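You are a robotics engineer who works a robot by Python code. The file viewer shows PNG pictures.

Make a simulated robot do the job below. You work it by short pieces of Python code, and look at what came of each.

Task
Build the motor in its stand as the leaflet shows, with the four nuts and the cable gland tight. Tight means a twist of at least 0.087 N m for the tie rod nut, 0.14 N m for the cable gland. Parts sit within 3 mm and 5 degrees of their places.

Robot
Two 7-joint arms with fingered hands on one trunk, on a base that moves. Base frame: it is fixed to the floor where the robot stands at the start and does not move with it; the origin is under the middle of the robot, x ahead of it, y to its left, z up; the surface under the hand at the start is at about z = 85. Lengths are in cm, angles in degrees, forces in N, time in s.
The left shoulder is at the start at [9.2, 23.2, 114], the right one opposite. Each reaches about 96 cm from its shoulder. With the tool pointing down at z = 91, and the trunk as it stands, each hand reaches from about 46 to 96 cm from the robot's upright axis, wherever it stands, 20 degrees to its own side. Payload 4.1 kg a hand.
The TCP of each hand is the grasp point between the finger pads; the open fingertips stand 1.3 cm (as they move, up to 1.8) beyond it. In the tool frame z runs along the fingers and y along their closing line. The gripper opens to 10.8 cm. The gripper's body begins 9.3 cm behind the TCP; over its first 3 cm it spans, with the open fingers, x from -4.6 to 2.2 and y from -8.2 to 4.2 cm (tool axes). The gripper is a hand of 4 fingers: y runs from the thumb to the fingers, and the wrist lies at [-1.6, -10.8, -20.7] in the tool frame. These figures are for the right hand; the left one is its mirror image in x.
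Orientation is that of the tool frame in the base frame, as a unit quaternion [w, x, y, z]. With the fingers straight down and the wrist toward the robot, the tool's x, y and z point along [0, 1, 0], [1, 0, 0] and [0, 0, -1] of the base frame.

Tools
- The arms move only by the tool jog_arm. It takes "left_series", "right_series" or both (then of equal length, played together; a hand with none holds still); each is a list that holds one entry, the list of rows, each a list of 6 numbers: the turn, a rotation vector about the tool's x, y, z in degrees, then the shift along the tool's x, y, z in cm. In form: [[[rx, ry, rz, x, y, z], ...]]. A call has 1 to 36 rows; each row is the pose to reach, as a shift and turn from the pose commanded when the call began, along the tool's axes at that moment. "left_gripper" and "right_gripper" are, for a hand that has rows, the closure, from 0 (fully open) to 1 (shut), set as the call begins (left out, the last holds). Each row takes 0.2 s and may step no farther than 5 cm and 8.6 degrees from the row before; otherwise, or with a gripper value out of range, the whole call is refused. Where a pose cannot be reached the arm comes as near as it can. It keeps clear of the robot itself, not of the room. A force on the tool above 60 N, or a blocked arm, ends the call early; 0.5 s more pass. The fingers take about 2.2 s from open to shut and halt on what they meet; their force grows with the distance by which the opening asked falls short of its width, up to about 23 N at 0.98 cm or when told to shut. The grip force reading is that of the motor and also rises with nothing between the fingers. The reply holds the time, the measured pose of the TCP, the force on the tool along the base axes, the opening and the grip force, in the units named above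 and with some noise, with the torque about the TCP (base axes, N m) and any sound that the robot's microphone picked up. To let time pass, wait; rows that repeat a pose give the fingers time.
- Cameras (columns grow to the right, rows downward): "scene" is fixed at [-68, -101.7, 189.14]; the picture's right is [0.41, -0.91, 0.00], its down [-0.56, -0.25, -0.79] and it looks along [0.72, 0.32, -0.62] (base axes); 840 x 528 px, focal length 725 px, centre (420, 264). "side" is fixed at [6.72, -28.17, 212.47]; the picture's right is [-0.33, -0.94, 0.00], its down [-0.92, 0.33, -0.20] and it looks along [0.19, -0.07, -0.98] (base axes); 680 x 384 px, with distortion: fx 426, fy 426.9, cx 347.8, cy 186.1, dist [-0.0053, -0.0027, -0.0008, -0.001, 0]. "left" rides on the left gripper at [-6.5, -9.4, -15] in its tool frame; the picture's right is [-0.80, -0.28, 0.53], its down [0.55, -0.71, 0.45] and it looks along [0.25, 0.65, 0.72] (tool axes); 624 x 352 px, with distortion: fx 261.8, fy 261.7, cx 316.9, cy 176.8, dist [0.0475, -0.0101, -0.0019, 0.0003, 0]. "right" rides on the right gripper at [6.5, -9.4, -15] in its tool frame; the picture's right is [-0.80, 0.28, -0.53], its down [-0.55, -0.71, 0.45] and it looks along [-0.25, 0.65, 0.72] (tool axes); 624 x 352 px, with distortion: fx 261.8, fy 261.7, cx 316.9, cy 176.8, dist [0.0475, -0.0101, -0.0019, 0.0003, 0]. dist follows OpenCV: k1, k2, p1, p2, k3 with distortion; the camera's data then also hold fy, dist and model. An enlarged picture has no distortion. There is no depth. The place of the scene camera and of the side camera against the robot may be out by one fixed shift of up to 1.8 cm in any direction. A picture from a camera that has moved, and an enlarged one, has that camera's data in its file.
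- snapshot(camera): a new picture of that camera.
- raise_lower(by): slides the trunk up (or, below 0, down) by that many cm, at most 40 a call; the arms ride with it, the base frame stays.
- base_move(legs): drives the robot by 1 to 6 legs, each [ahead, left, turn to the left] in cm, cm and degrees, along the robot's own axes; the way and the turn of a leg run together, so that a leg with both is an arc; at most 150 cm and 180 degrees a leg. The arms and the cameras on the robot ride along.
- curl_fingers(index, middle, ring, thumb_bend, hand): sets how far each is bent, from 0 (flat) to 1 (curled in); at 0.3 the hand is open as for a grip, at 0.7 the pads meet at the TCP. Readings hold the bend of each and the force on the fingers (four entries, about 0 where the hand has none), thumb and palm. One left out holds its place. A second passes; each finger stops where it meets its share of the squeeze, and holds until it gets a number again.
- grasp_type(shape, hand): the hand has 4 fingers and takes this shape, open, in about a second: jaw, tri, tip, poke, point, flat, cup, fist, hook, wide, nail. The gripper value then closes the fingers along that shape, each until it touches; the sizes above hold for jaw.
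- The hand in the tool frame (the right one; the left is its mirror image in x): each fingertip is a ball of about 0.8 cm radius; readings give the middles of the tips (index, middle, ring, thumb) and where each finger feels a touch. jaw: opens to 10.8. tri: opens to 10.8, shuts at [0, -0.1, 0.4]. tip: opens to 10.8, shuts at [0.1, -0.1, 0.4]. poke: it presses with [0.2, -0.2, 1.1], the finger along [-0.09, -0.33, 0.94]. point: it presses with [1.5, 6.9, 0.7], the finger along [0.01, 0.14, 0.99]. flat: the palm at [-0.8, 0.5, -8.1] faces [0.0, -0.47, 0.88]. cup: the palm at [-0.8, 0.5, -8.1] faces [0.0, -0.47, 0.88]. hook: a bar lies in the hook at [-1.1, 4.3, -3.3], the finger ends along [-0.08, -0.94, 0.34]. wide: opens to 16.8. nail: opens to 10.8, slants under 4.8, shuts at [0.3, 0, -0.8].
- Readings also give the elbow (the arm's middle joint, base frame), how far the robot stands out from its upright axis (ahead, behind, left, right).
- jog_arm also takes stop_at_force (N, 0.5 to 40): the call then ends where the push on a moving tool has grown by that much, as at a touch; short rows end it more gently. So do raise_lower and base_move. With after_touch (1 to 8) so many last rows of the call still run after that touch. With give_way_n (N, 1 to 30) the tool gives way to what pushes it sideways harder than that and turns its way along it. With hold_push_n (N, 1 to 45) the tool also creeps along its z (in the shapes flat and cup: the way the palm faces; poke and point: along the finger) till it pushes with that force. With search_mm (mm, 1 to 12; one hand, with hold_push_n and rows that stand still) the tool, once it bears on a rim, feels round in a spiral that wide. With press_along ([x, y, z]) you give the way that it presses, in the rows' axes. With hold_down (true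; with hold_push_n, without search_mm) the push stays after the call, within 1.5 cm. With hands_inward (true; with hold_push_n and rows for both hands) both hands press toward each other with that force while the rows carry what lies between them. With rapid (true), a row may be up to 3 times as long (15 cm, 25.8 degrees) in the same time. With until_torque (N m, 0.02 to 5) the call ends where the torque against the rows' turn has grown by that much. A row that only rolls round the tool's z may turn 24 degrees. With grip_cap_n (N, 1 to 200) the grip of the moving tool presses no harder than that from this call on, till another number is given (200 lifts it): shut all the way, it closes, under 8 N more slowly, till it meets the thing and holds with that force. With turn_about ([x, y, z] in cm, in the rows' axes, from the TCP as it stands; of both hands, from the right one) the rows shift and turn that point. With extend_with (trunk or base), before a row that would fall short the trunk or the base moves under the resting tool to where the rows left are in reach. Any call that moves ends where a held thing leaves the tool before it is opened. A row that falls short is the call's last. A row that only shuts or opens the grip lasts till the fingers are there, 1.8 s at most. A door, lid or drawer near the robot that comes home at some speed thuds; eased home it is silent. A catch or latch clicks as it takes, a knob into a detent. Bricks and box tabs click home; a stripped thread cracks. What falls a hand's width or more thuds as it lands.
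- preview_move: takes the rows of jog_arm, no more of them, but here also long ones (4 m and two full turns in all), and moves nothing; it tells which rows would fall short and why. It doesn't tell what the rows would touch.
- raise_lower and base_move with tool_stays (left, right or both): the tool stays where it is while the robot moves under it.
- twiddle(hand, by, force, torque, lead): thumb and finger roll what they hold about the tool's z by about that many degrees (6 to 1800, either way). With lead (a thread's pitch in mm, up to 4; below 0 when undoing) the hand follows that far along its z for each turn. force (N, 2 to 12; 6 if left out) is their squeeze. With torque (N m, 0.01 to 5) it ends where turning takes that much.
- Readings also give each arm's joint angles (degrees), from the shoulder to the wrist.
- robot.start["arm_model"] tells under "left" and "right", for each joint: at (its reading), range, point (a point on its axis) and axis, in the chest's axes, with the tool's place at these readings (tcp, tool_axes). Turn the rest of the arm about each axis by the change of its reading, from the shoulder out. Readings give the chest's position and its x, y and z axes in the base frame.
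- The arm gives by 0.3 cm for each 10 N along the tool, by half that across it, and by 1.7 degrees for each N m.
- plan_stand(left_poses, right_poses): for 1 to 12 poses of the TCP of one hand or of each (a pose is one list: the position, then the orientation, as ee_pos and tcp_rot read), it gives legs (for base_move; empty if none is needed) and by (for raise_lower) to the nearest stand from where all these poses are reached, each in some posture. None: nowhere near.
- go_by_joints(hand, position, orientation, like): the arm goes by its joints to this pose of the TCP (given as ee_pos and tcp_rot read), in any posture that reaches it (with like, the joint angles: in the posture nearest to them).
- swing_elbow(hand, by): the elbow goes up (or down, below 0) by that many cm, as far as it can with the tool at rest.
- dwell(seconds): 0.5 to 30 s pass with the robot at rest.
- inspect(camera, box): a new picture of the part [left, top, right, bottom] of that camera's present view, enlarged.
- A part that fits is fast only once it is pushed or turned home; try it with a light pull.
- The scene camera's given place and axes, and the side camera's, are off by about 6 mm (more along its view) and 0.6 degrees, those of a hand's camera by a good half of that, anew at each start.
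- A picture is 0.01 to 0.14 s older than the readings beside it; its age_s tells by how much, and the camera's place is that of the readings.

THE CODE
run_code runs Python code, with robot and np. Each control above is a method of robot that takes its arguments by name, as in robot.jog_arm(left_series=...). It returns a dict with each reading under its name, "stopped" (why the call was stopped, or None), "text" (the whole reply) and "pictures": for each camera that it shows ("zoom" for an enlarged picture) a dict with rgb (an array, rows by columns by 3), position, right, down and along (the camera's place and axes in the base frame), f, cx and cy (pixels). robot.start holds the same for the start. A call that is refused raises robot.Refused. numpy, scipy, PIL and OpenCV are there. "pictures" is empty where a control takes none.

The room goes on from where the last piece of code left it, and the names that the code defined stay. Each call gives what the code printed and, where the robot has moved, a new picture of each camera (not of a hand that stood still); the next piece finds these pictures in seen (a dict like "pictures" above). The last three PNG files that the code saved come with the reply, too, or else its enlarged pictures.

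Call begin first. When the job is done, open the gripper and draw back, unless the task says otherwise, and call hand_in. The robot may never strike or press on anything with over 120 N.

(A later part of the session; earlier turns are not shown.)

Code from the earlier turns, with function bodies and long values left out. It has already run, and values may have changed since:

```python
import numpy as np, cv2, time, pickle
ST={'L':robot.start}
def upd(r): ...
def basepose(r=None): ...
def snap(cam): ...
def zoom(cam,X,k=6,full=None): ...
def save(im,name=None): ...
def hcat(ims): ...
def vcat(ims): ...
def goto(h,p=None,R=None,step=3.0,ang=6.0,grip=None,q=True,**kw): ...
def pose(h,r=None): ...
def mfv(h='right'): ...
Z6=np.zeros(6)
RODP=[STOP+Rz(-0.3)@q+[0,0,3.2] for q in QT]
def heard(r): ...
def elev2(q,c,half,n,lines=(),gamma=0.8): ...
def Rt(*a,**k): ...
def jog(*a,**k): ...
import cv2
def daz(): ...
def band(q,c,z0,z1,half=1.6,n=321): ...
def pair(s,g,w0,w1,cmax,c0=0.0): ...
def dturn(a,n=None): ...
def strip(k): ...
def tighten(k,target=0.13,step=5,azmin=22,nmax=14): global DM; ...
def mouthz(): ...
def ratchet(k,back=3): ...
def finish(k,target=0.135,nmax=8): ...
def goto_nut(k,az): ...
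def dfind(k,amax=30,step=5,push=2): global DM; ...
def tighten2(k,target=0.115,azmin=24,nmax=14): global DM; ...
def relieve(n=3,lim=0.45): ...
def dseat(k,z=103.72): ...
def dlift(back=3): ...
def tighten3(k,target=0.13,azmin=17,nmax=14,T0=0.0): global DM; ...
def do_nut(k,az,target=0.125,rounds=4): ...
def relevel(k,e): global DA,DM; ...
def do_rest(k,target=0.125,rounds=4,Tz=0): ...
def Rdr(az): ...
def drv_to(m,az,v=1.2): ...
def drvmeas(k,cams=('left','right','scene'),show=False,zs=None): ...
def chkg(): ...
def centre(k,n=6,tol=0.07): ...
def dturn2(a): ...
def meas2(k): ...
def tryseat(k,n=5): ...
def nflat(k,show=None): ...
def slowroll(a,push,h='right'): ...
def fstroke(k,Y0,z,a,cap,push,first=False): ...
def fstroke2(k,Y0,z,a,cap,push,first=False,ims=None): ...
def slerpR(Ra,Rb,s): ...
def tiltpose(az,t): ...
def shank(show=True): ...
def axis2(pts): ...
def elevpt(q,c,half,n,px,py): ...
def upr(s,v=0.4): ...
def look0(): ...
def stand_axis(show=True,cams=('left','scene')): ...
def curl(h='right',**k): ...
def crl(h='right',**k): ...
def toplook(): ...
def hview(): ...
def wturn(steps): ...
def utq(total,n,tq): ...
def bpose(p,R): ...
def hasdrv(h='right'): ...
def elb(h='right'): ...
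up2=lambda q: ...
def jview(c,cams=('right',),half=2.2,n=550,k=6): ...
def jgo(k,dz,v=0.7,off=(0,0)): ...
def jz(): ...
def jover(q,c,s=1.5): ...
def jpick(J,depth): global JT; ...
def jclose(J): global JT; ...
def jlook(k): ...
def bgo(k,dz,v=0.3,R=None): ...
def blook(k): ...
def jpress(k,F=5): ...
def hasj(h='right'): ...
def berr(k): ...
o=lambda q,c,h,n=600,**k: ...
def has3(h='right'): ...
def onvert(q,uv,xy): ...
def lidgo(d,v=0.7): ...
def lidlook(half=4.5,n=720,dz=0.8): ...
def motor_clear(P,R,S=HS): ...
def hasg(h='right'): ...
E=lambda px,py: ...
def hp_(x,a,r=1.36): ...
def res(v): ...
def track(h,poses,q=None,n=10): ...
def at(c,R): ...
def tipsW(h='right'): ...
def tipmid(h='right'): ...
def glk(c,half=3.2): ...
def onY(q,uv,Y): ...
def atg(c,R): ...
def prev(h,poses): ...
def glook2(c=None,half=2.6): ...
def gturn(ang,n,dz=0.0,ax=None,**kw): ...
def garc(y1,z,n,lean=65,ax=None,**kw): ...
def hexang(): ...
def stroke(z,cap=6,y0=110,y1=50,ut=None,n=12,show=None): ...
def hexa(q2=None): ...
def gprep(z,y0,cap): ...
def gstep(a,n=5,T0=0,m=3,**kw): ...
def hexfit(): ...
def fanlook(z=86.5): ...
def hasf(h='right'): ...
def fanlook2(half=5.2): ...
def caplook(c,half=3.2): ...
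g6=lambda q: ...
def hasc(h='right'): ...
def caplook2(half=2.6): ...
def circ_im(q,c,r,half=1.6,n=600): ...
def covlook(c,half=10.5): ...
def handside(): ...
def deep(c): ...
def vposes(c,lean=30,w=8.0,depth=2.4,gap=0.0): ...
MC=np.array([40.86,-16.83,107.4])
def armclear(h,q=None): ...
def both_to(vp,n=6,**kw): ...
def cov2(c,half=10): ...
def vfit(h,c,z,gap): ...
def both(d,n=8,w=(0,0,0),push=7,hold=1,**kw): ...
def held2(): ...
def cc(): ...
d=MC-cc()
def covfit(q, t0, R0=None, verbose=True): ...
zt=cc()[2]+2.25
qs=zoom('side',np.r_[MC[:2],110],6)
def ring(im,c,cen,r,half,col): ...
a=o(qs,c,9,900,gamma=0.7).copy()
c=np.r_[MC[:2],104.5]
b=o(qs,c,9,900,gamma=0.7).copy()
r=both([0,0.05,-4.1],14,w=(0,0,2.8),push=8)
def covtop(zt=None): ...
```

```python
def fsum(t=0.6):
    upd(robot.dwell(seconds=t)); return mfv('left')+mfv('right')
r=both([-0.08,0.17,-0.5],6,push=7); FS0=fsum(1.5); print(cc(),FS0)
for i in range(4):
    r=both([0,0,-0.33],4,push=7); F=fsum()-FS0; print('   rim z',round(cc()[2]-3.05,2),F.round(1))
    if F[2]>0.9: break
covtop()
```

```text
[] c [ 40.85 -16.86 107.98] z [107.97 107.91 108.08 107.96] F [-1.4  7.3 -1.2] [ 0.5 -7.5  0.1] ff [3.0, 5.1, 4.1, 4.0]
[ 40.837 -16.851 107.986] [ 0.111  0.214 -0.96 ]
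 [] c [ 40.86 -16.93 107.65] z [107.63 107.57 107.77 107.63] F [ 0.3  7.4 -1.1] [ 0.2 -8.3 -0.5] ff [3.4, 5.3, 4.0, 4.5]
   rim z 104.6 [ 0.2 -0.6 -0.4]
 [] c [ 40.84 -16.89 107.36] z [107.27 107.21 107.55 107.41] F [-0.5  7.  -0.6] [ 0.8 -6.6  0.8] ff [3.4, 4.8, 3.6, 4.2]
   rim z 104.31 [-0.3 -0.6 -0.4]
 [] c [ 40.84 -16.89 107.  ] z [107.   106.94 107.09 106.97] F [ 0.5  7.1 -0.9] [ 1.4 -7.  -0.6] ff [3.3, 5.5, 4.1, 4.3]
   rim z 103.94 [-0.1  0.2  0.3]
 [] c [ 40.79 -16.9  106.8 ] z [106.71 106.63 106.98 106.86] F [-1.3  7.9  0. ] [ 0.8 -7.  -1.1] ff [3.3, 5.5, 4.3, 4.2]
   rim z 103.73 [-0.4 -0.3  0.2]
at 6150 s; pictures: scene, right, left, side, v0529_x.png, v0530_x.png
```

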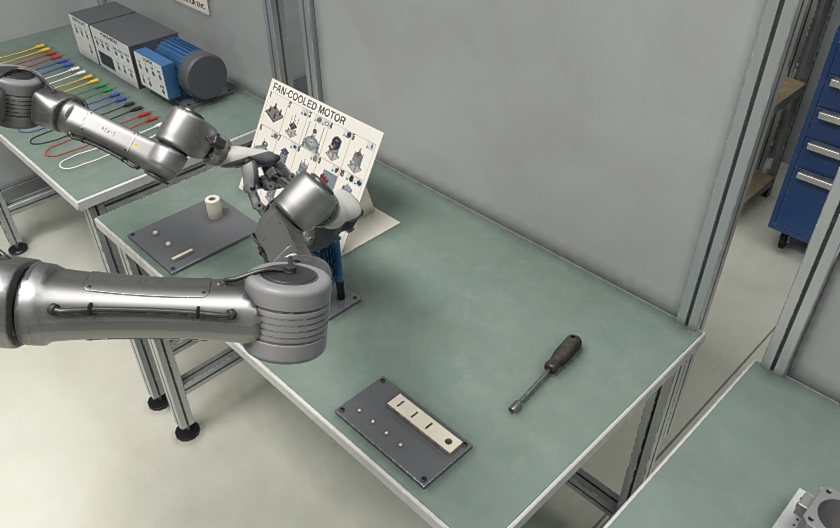

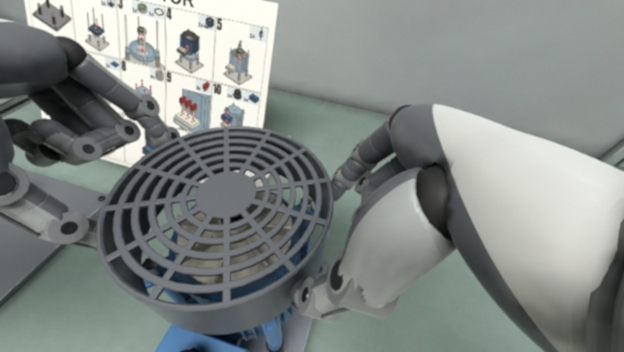

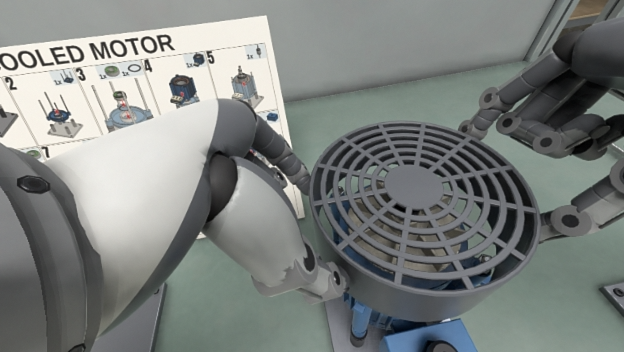

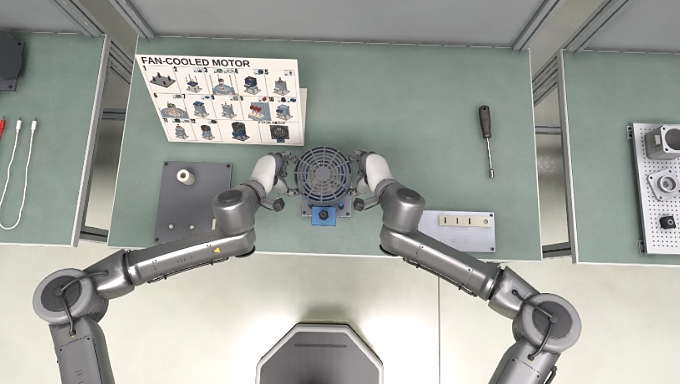

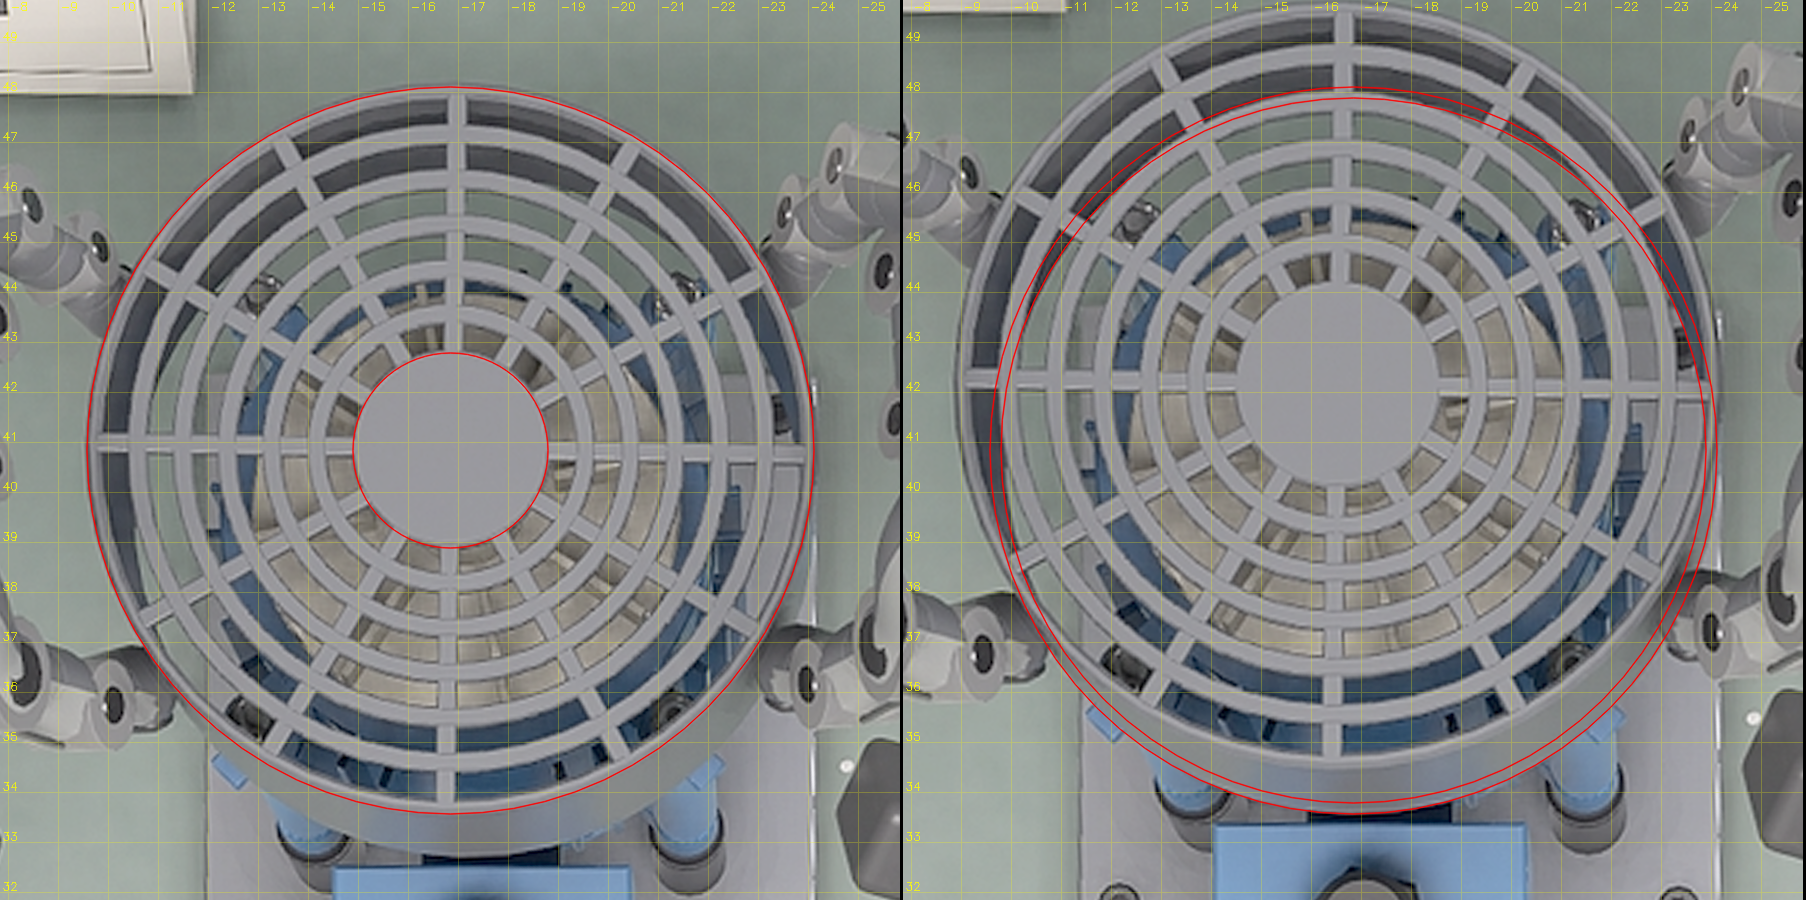

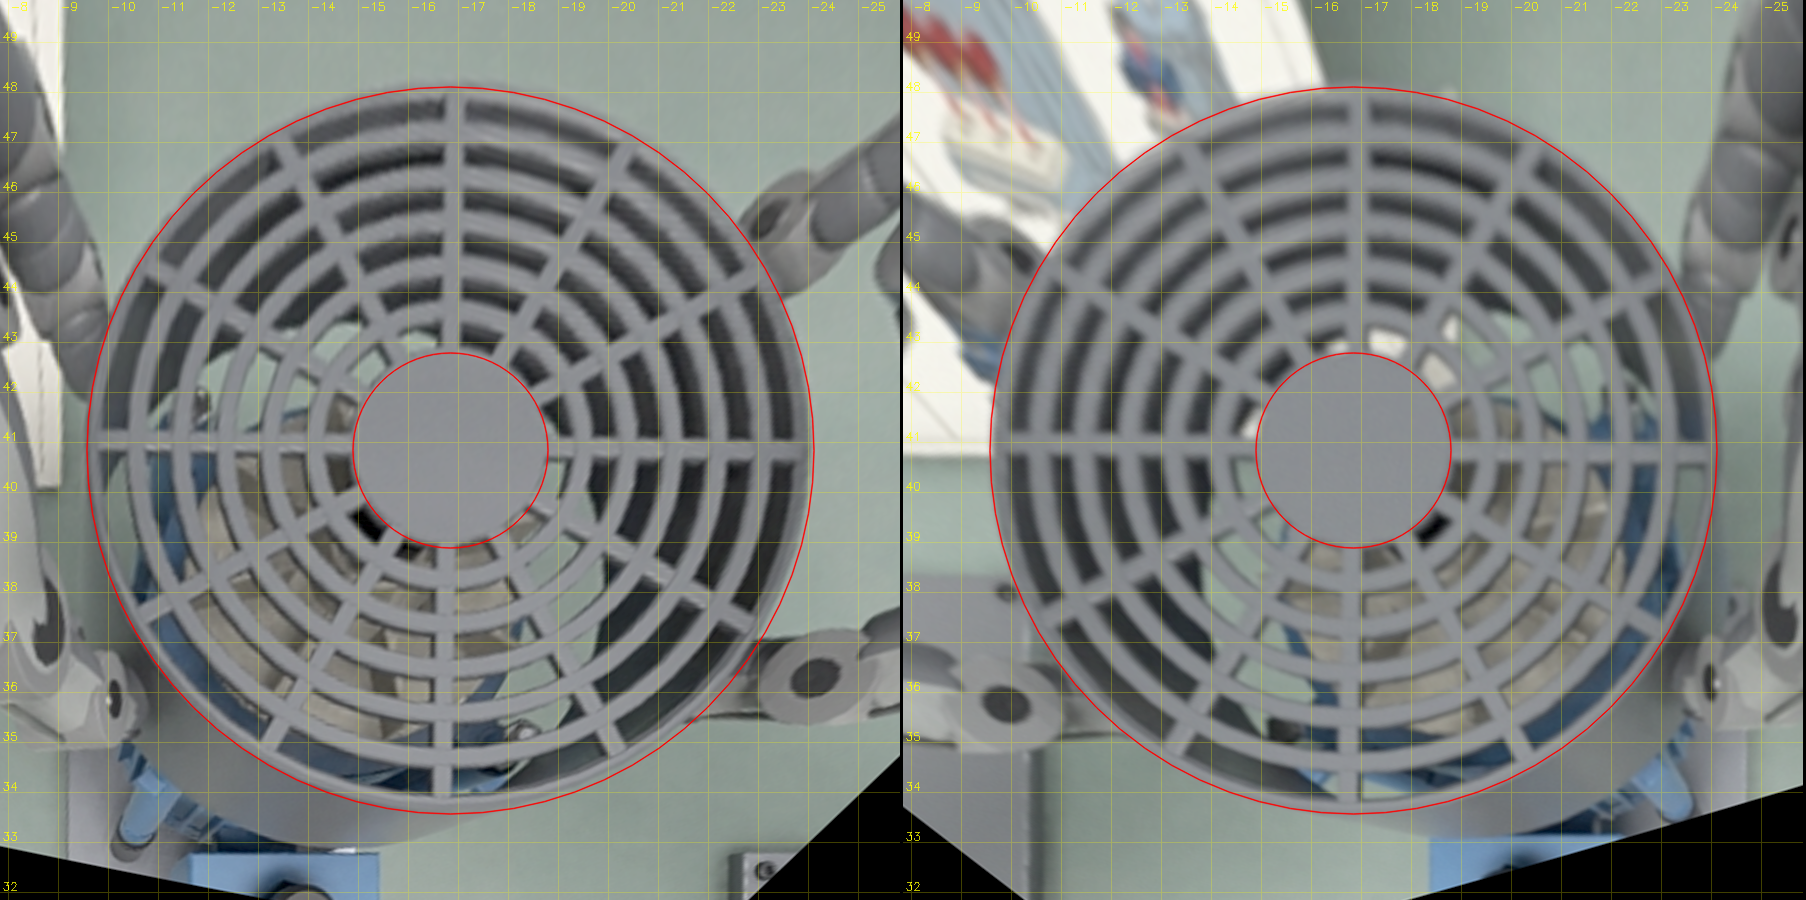

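```python
for i in range(9):
    r=both([0,0,-0.24],4,push=7); snd=heard(r); F=fsum()-FS0; snd+=heard(ST['L']); print('   rim z',round(cc()[2]-3.05,2),F.round(1),mfv('left').round(1),mfv('right').round(1),snd)
    if F[2]>2.5 or snd: break
covtop()
```

```text
[] c [ 40.81 -16.88 106.42] z [106.37 106.29 106.56 106.44] F [-0.3  7.  -0.6] [ 1.4 -6.8 -0.8] ff [2.8, 5.0, 4.1, 3.6]
   rim z 103.36 [ 0.1 -0.3 -0.2] [-0.9  6.5 -1. ] [ 1.2 -6.6 -0.2] []
 [] c [ 40.9  -16.85 106.2 ] z [106.21 106.17 106.27 106.15] F [-1.5  7.5 -0.5] [-0.2 -6.8 -0.3] ff [2.9, 5.3, 3.9, 3.8]
   rim z 103.15 [-0.7  0.2 -0.1] [-0.9  7.3 -0.5] [ 0.4 -6.9 -0.6] []
 [] c [ 40.9  -16.83 105.99] z [105.97 105.93 106.09 105.97] F [-0.9  7.1 -1.1] [ 1.1 -6.8 -0.7] ff [2.6, 5.1, 4.0, 3.5]
   rim z 102.94 [-0.7 -0.1 -0.1] [-1.5  6.6 -0.6] [ 0.9 -6.4 -0.5] []
 [] c [ 40.81 -16.83 105.71] z [105.64 105.6  105.85 105.73] F [-1.9  6.1 -0.5] [ 1.4 -6.7 -0.5] ff [2.9, 5.3, 4.3, 3.4]
   rim z 102.66 [-0.4 -0.2 -0.7] [-1.2  7.1 -1. ] [ 0.9 -7.1 -0.6] []
 [] c [ 40.84 -16.82 105.49] z [105.42 105.36 105.65 105.53] F [-0.5  8.4  0.3] [ 1.1 -8.1 -0.9] ff [3.6, 5.2, 4.3, 4.4]
   rim z 102.44 [ 0.2  0.3 -0.4] [-0.7  8.2 -0.8] [ 1.  -7.6 -0.5] []
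 ['heard: snap'] c [ 40.71 -16.81 105.34] z [105.35 105.29 105.39 105.33] F [-0.8  7.   1.9] [ 0.2 -4.7  2.1] ff [3.3, 3.9, 2.7, 2.4]
   rim z 102.27 [-0.4  2.1  3.2] [-1.1  6.6  0.9] [ 0.9 -4.3  1.3] ['heard: snap']
at 6162 s; pictures: scene, right, left, side, v0531_x.png, v0532_x.png
```

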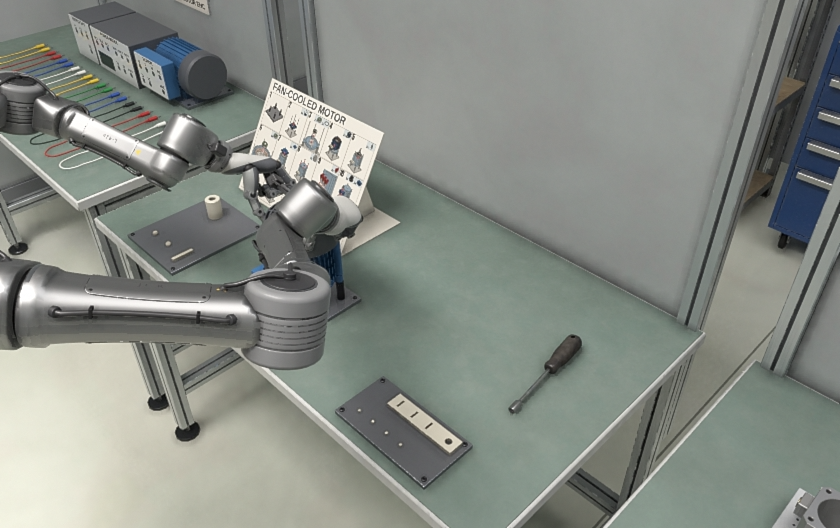

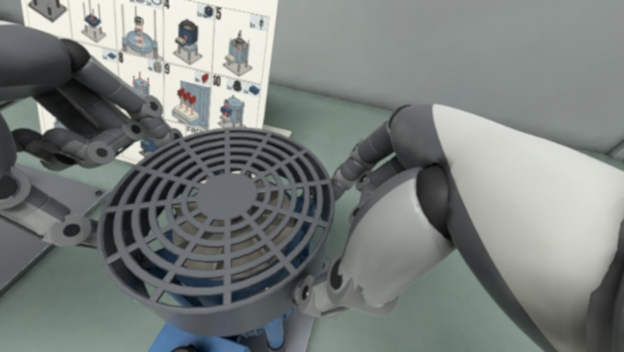

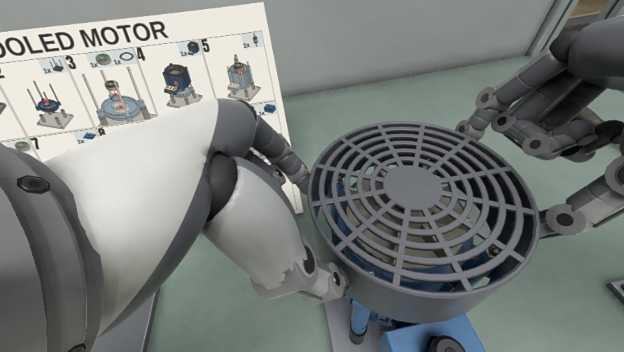

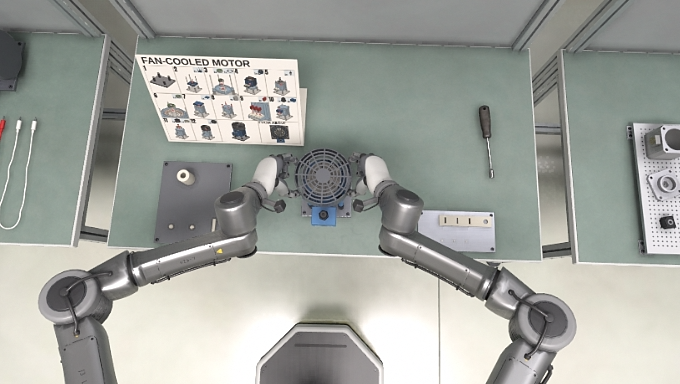

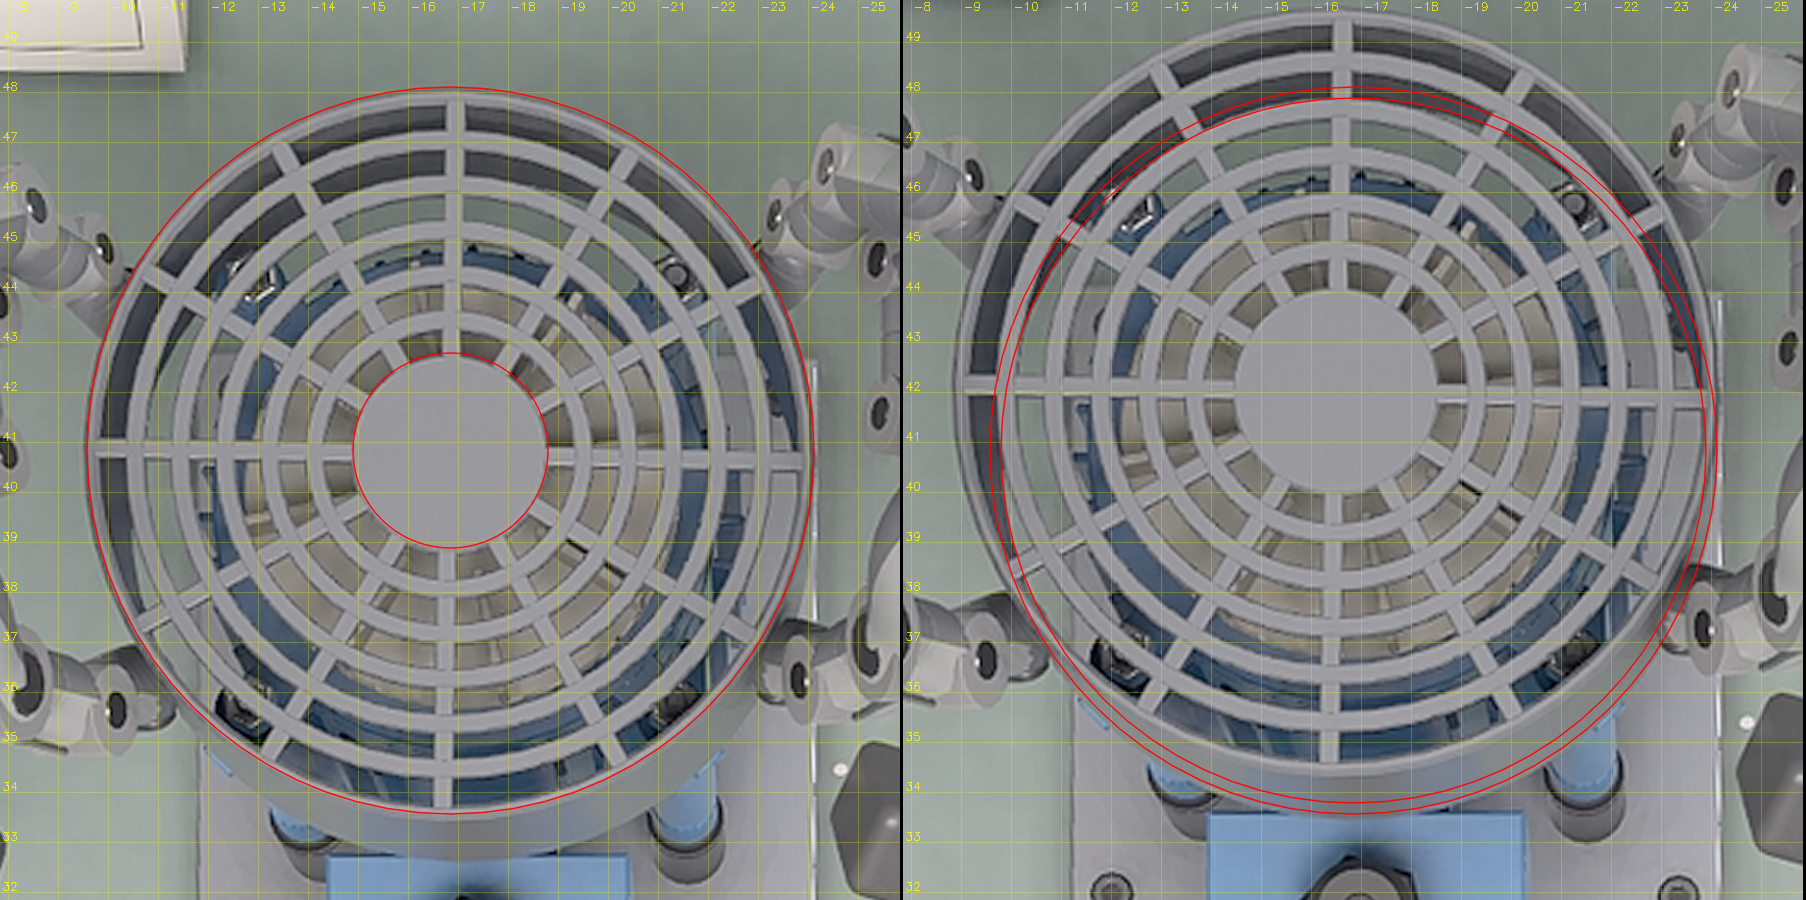

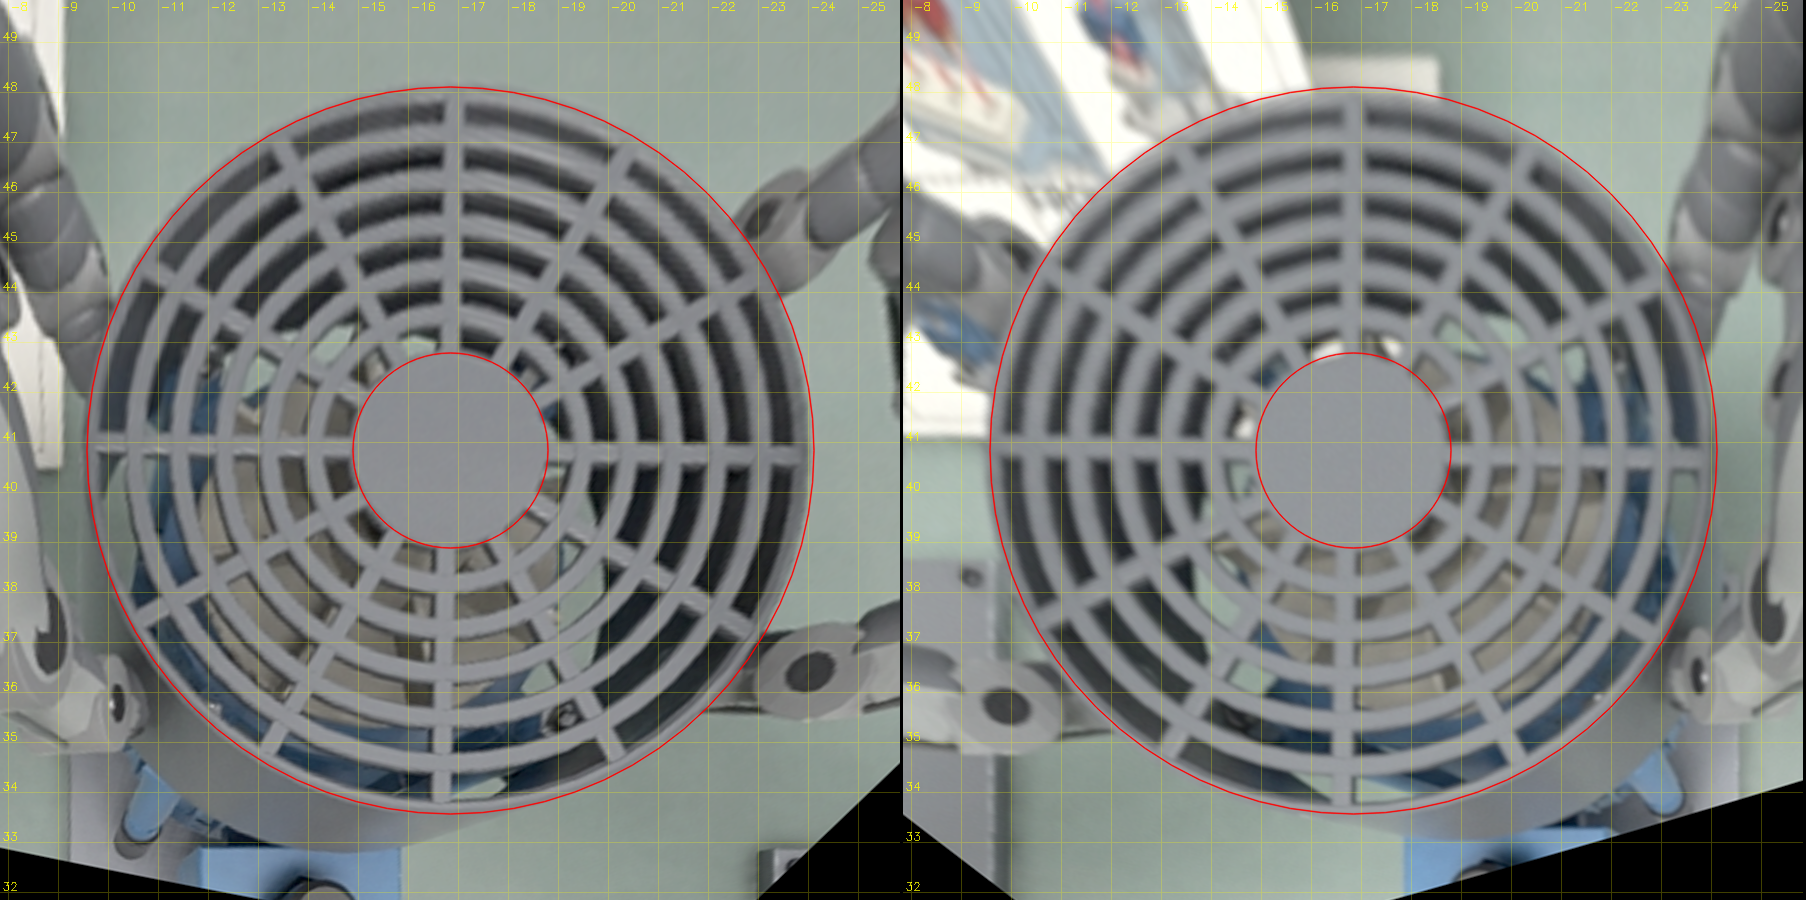

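```python
vp={h:(pose(h)[0]+np.array([0,sg*3.0,0.1]),pose(h)[1]) for h,sg in (('left',1),('right',-1))}
both_to(vp,6)
vp={h:(pose(h)[0]+np.array([-3,sg*8.0,6]),pose(h)[1]) for h,sg in (('left',1),('right',-1))}
both_to(vp,10)
goto('left',[33,6,108],Rt(-40,25,-10)); goto('left',[30,3,99],Rt(-65,40))
goto('right',[33,-40,108],Rt(40,25,10)); goto('right',[30,-37,99],Rt(65,40))
c=np.array([40.84,-16.85,97.0]); ims=[]
for h in ('left','right'):
    q=zoom(h,c,2.0); ims.append(elev2(q,c,12.5,950,gamma=0.7)[0]); print(q['position'])
save(hcat(ims))
```

```text
stopped in row 4 (right hand): the held thing left the tool; the commanded pose is now the measured one [] [('right', [41.11, -24.49, 105.8], [0.2, 0.9, -0.3]), ('left', [40.76, -9.22, 105.76], [0.3, -0.3, 0.8])]
 [] [('right', [38.24, -32.49, 111.81], [0.6, 0.3, 0.7]), ('left', [37.59, -1.2, 111.86], [0.2, -0.9, -0.2])]
[ 16.801  15.944 104.281]
[ 16.487 -48.866 104.587]
at 6173 s; pictures: scene, right, left, side, v0533_x.png
```

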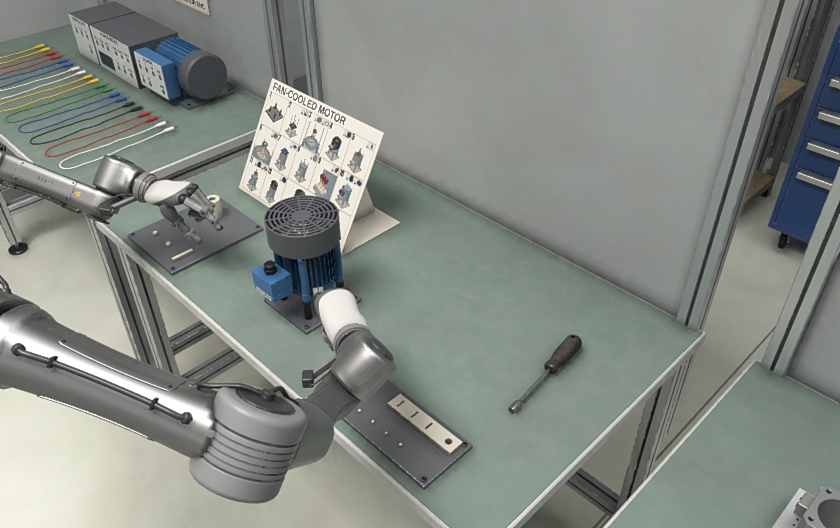

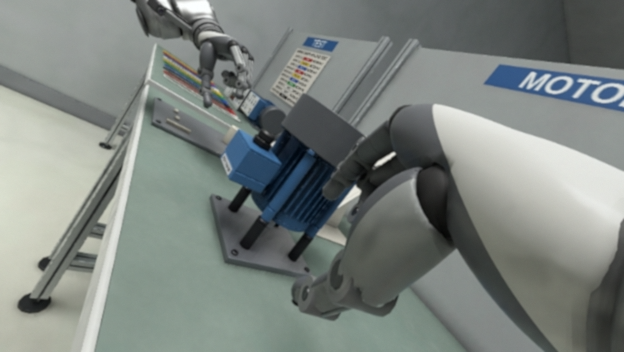

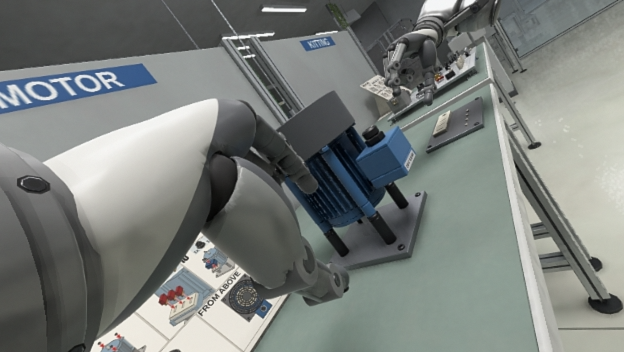

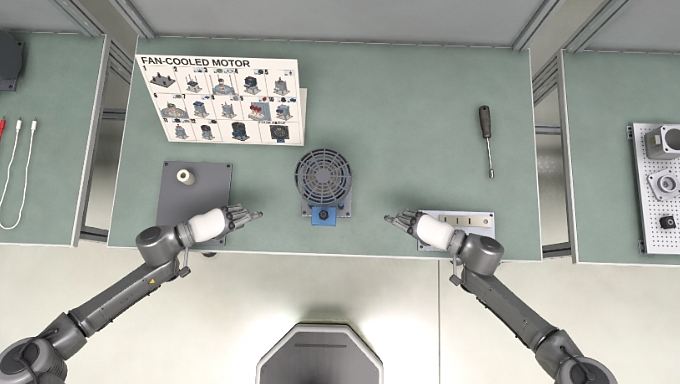

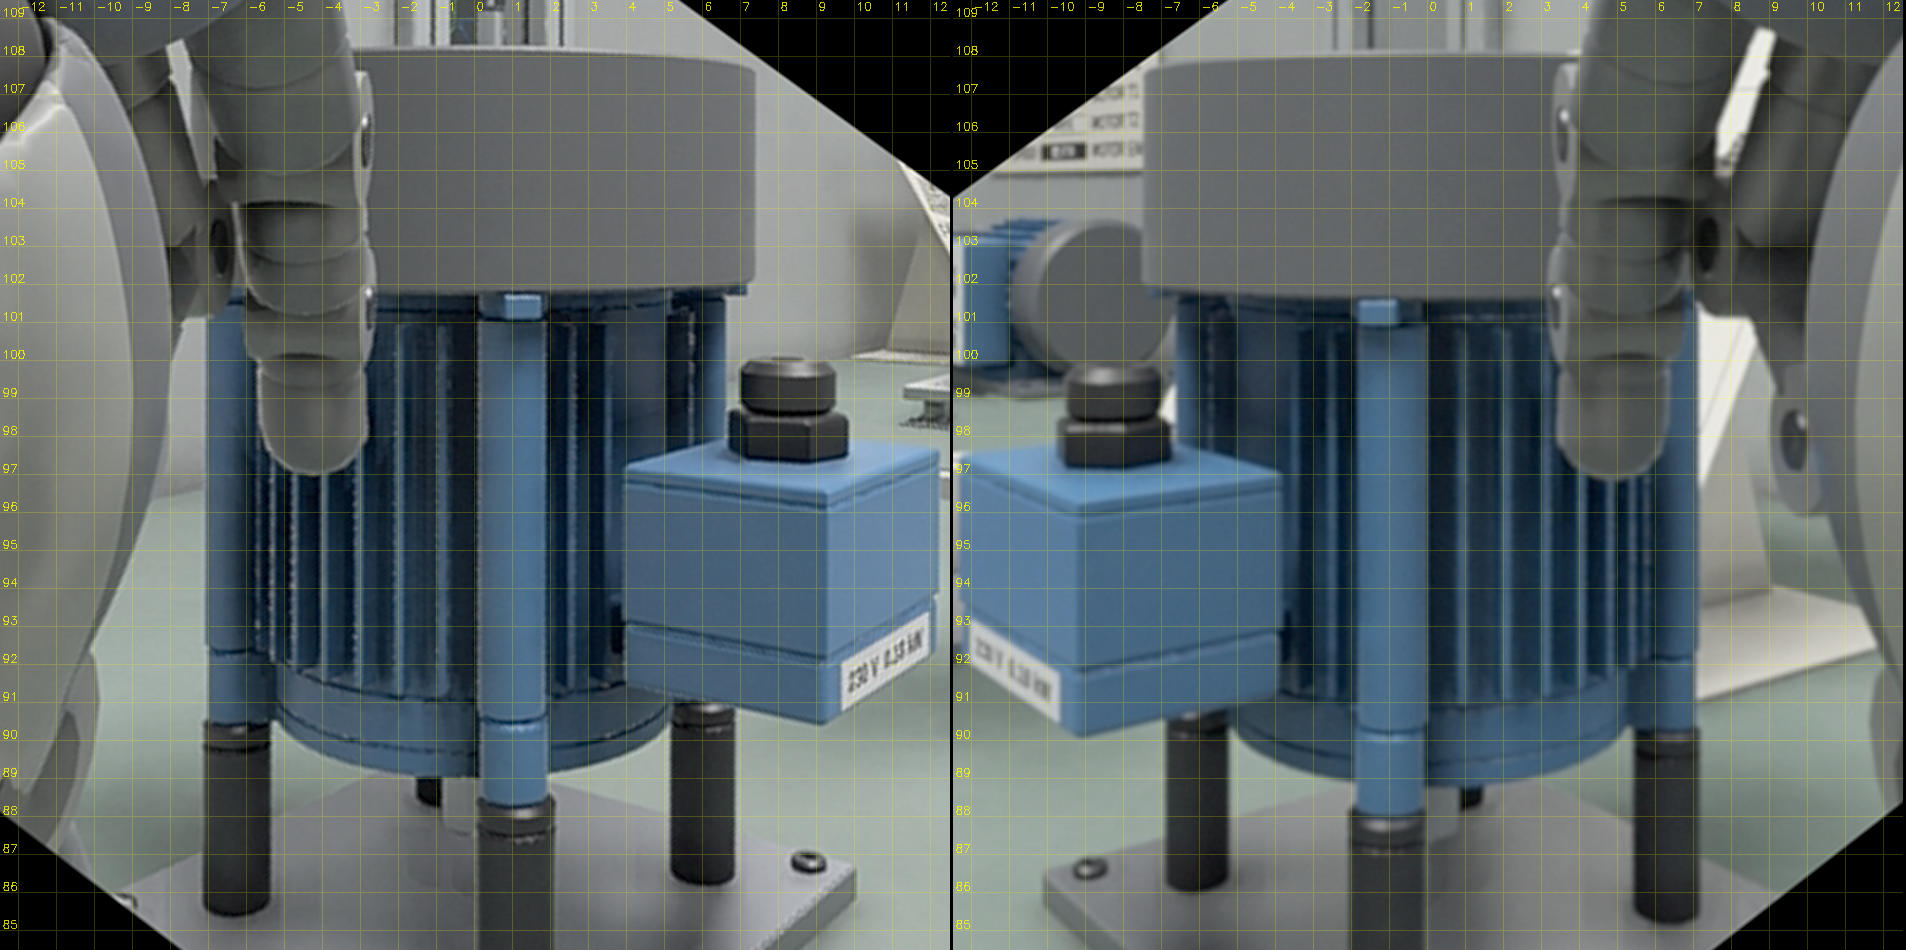

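```python
goto('left',[24,14,114],Rt(-45,25)); goto('right',[24,-48,114],Rt(45,25))
for h in ('left','right'):
    r=robot.grasp_type(shape='jaw',hand=h); upd(r); r=jog(h,[Z6]*4,grip=0.0,ok=True); print(h,r[h+'_gripper_width'],pose(h)[0],heard(r))
r=robot.base_move(legs=[[-22,0,0]]); upd(r); print(r['stopped'],basepose())
s0=robot.start['pictures']
a=snap('side'); b=snap('scene')
save(vcat([hcat([cv2.resize(s0['side']['rgb'],None,fx=1.4,fy=1.4),cv2.resize(a['rgb'],None,fx=1.4,fy=1.4)]),hcat([cv2.resize(s0['scene']['rgb'],None,fx=1.133,fy=1.133),cv2.resize(b['rgb'],None,fx=1.133,fy=1.133)])]))
ims=[zoom('scene',np.array(c),4.5)['rgb'][:,100:740] for c in ([36,20,87],[38,-16.8,98],[32,-56,87])]
save(hcat(ims))
```

```text
R p [ 24.46 -48.07 114.07] ypr [45.  25.1  0.2] F [-0.6  0.8 -0.1] T [-0.02 -0.01 -0.01] w 6.59 g 0.0 stop: None
    
left 10.54 [ 23.799  13.956 114.1  ] []
right 10.39 [ 24.428 -47.983 114.07 ] []
None [-54.018 -14.009   0.3  ]
at 6183 s; pictures: scene, right, left, side, v0534_x.png, v0535_x.png
```

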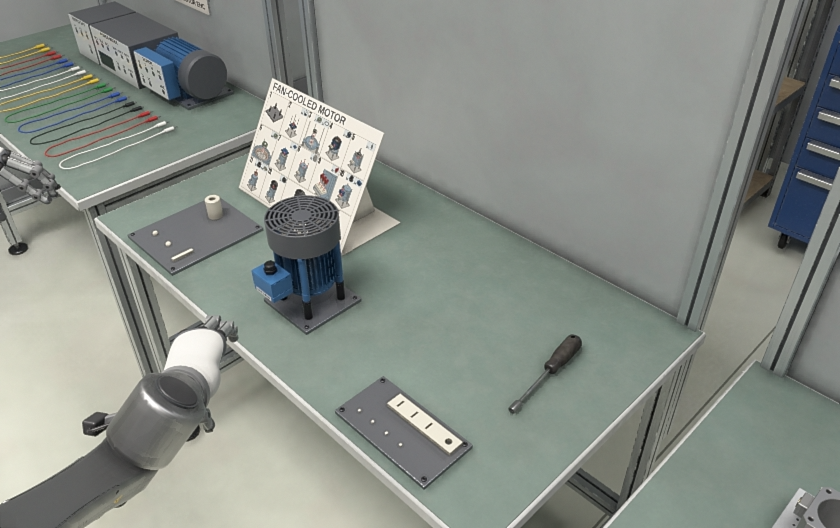

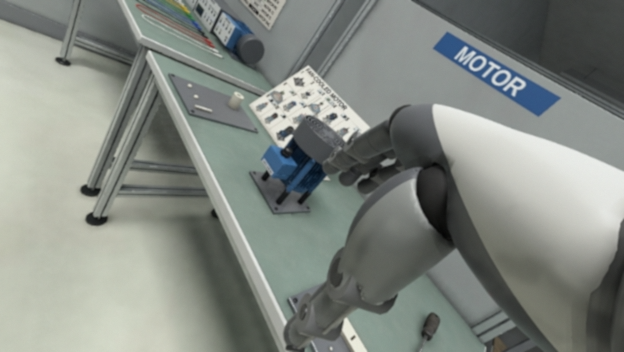

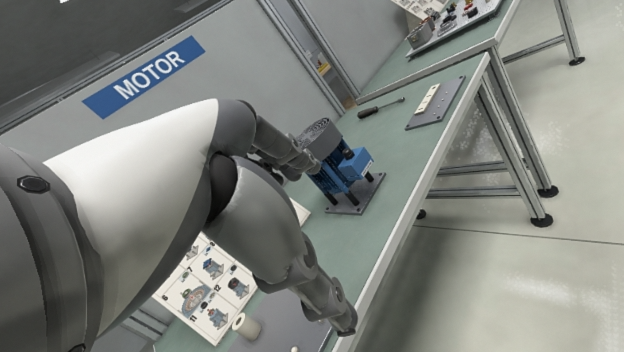

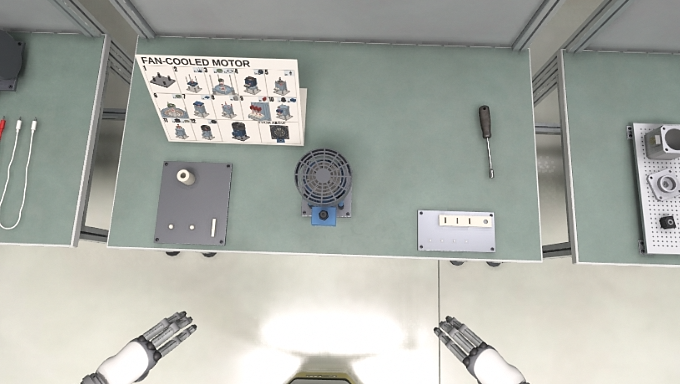

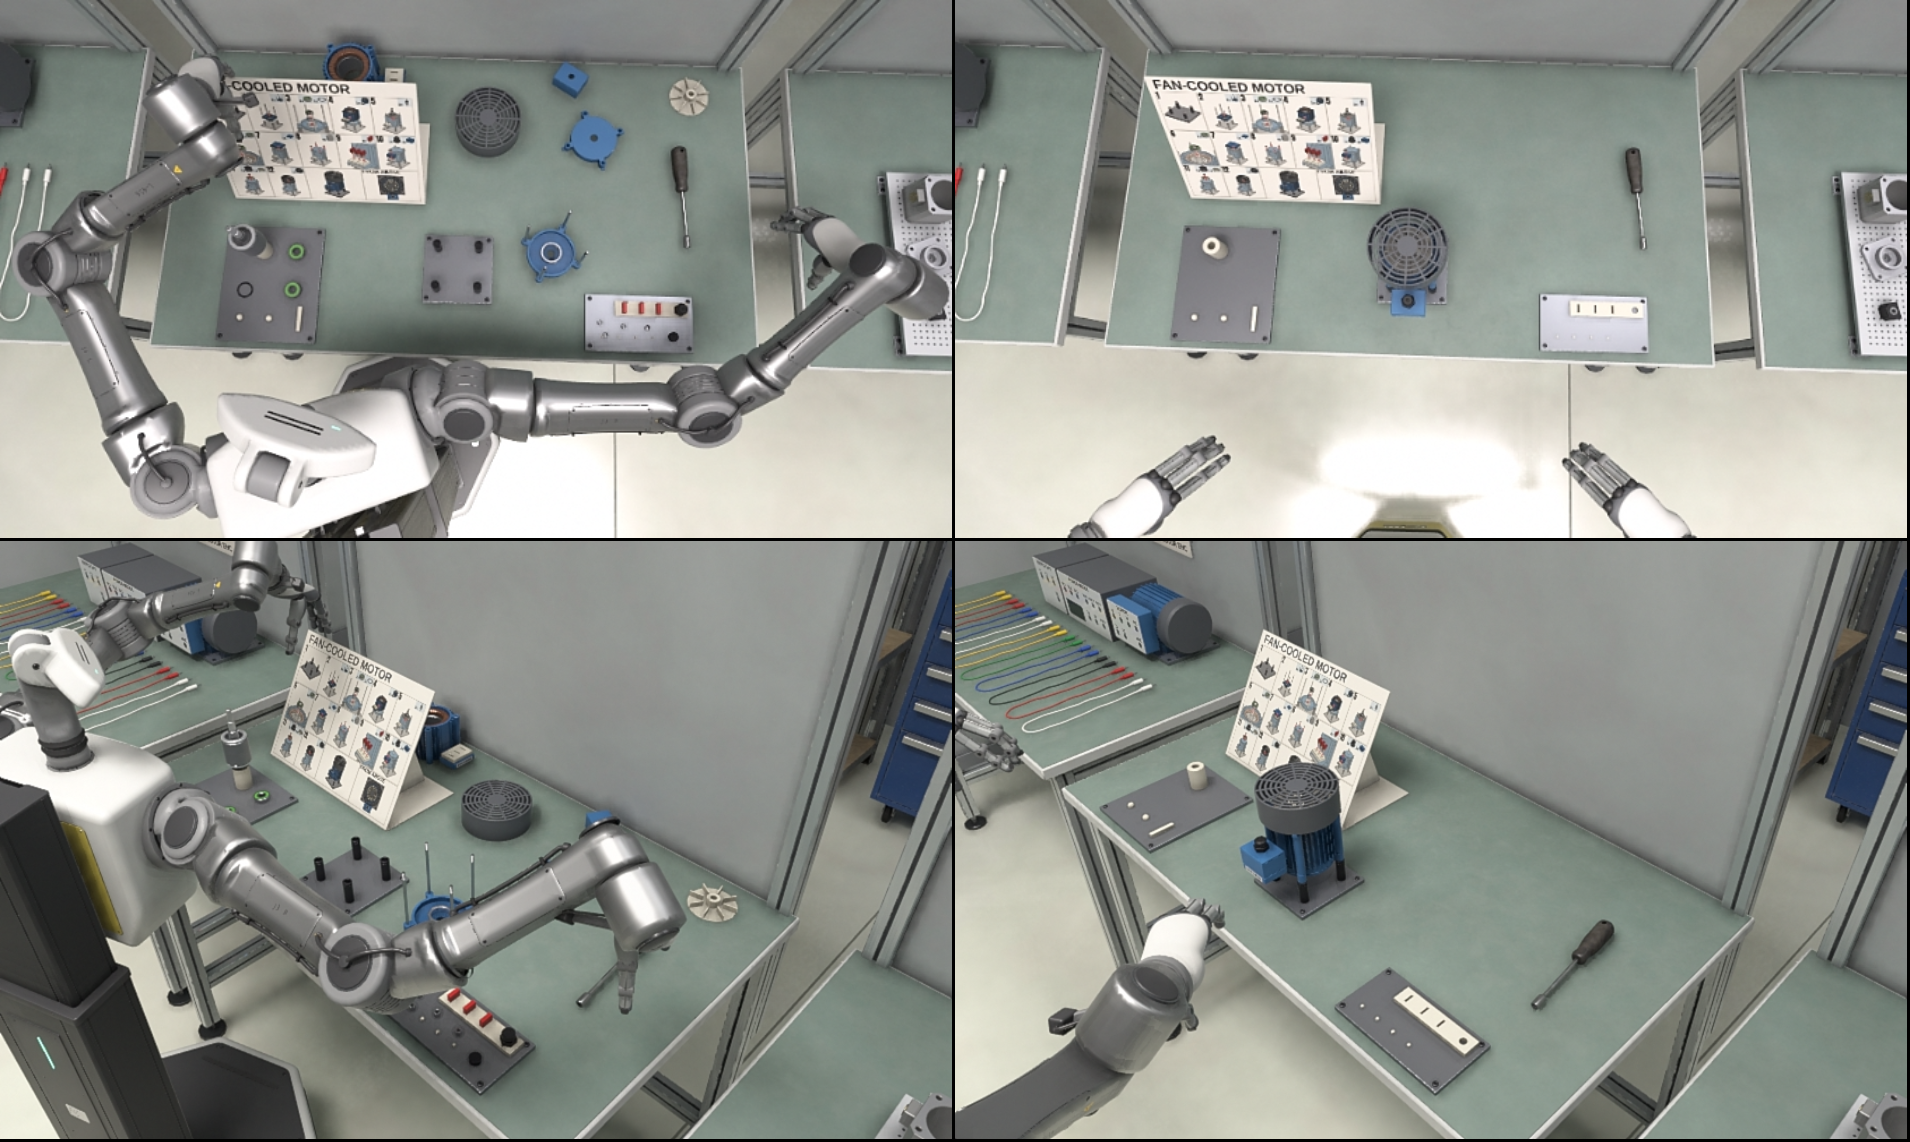

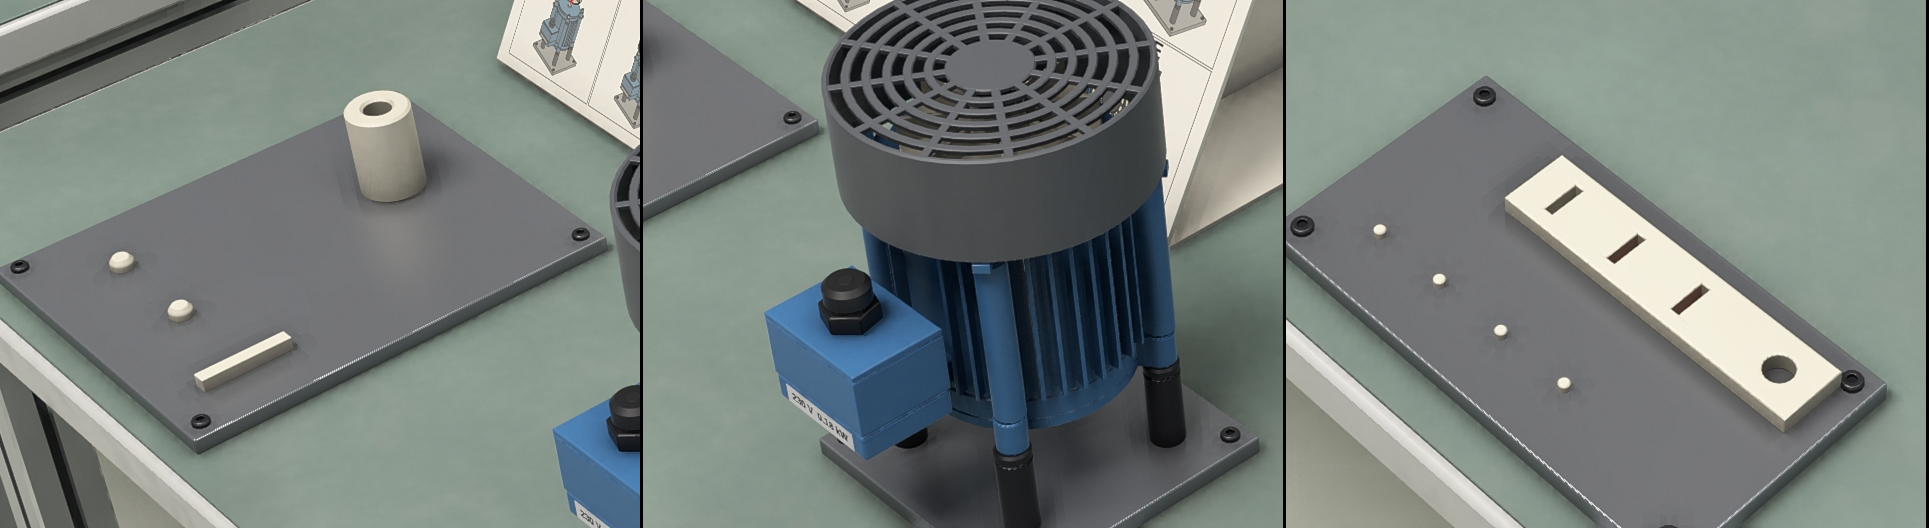

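Request:
hand_in()

```text
Handed in.
```

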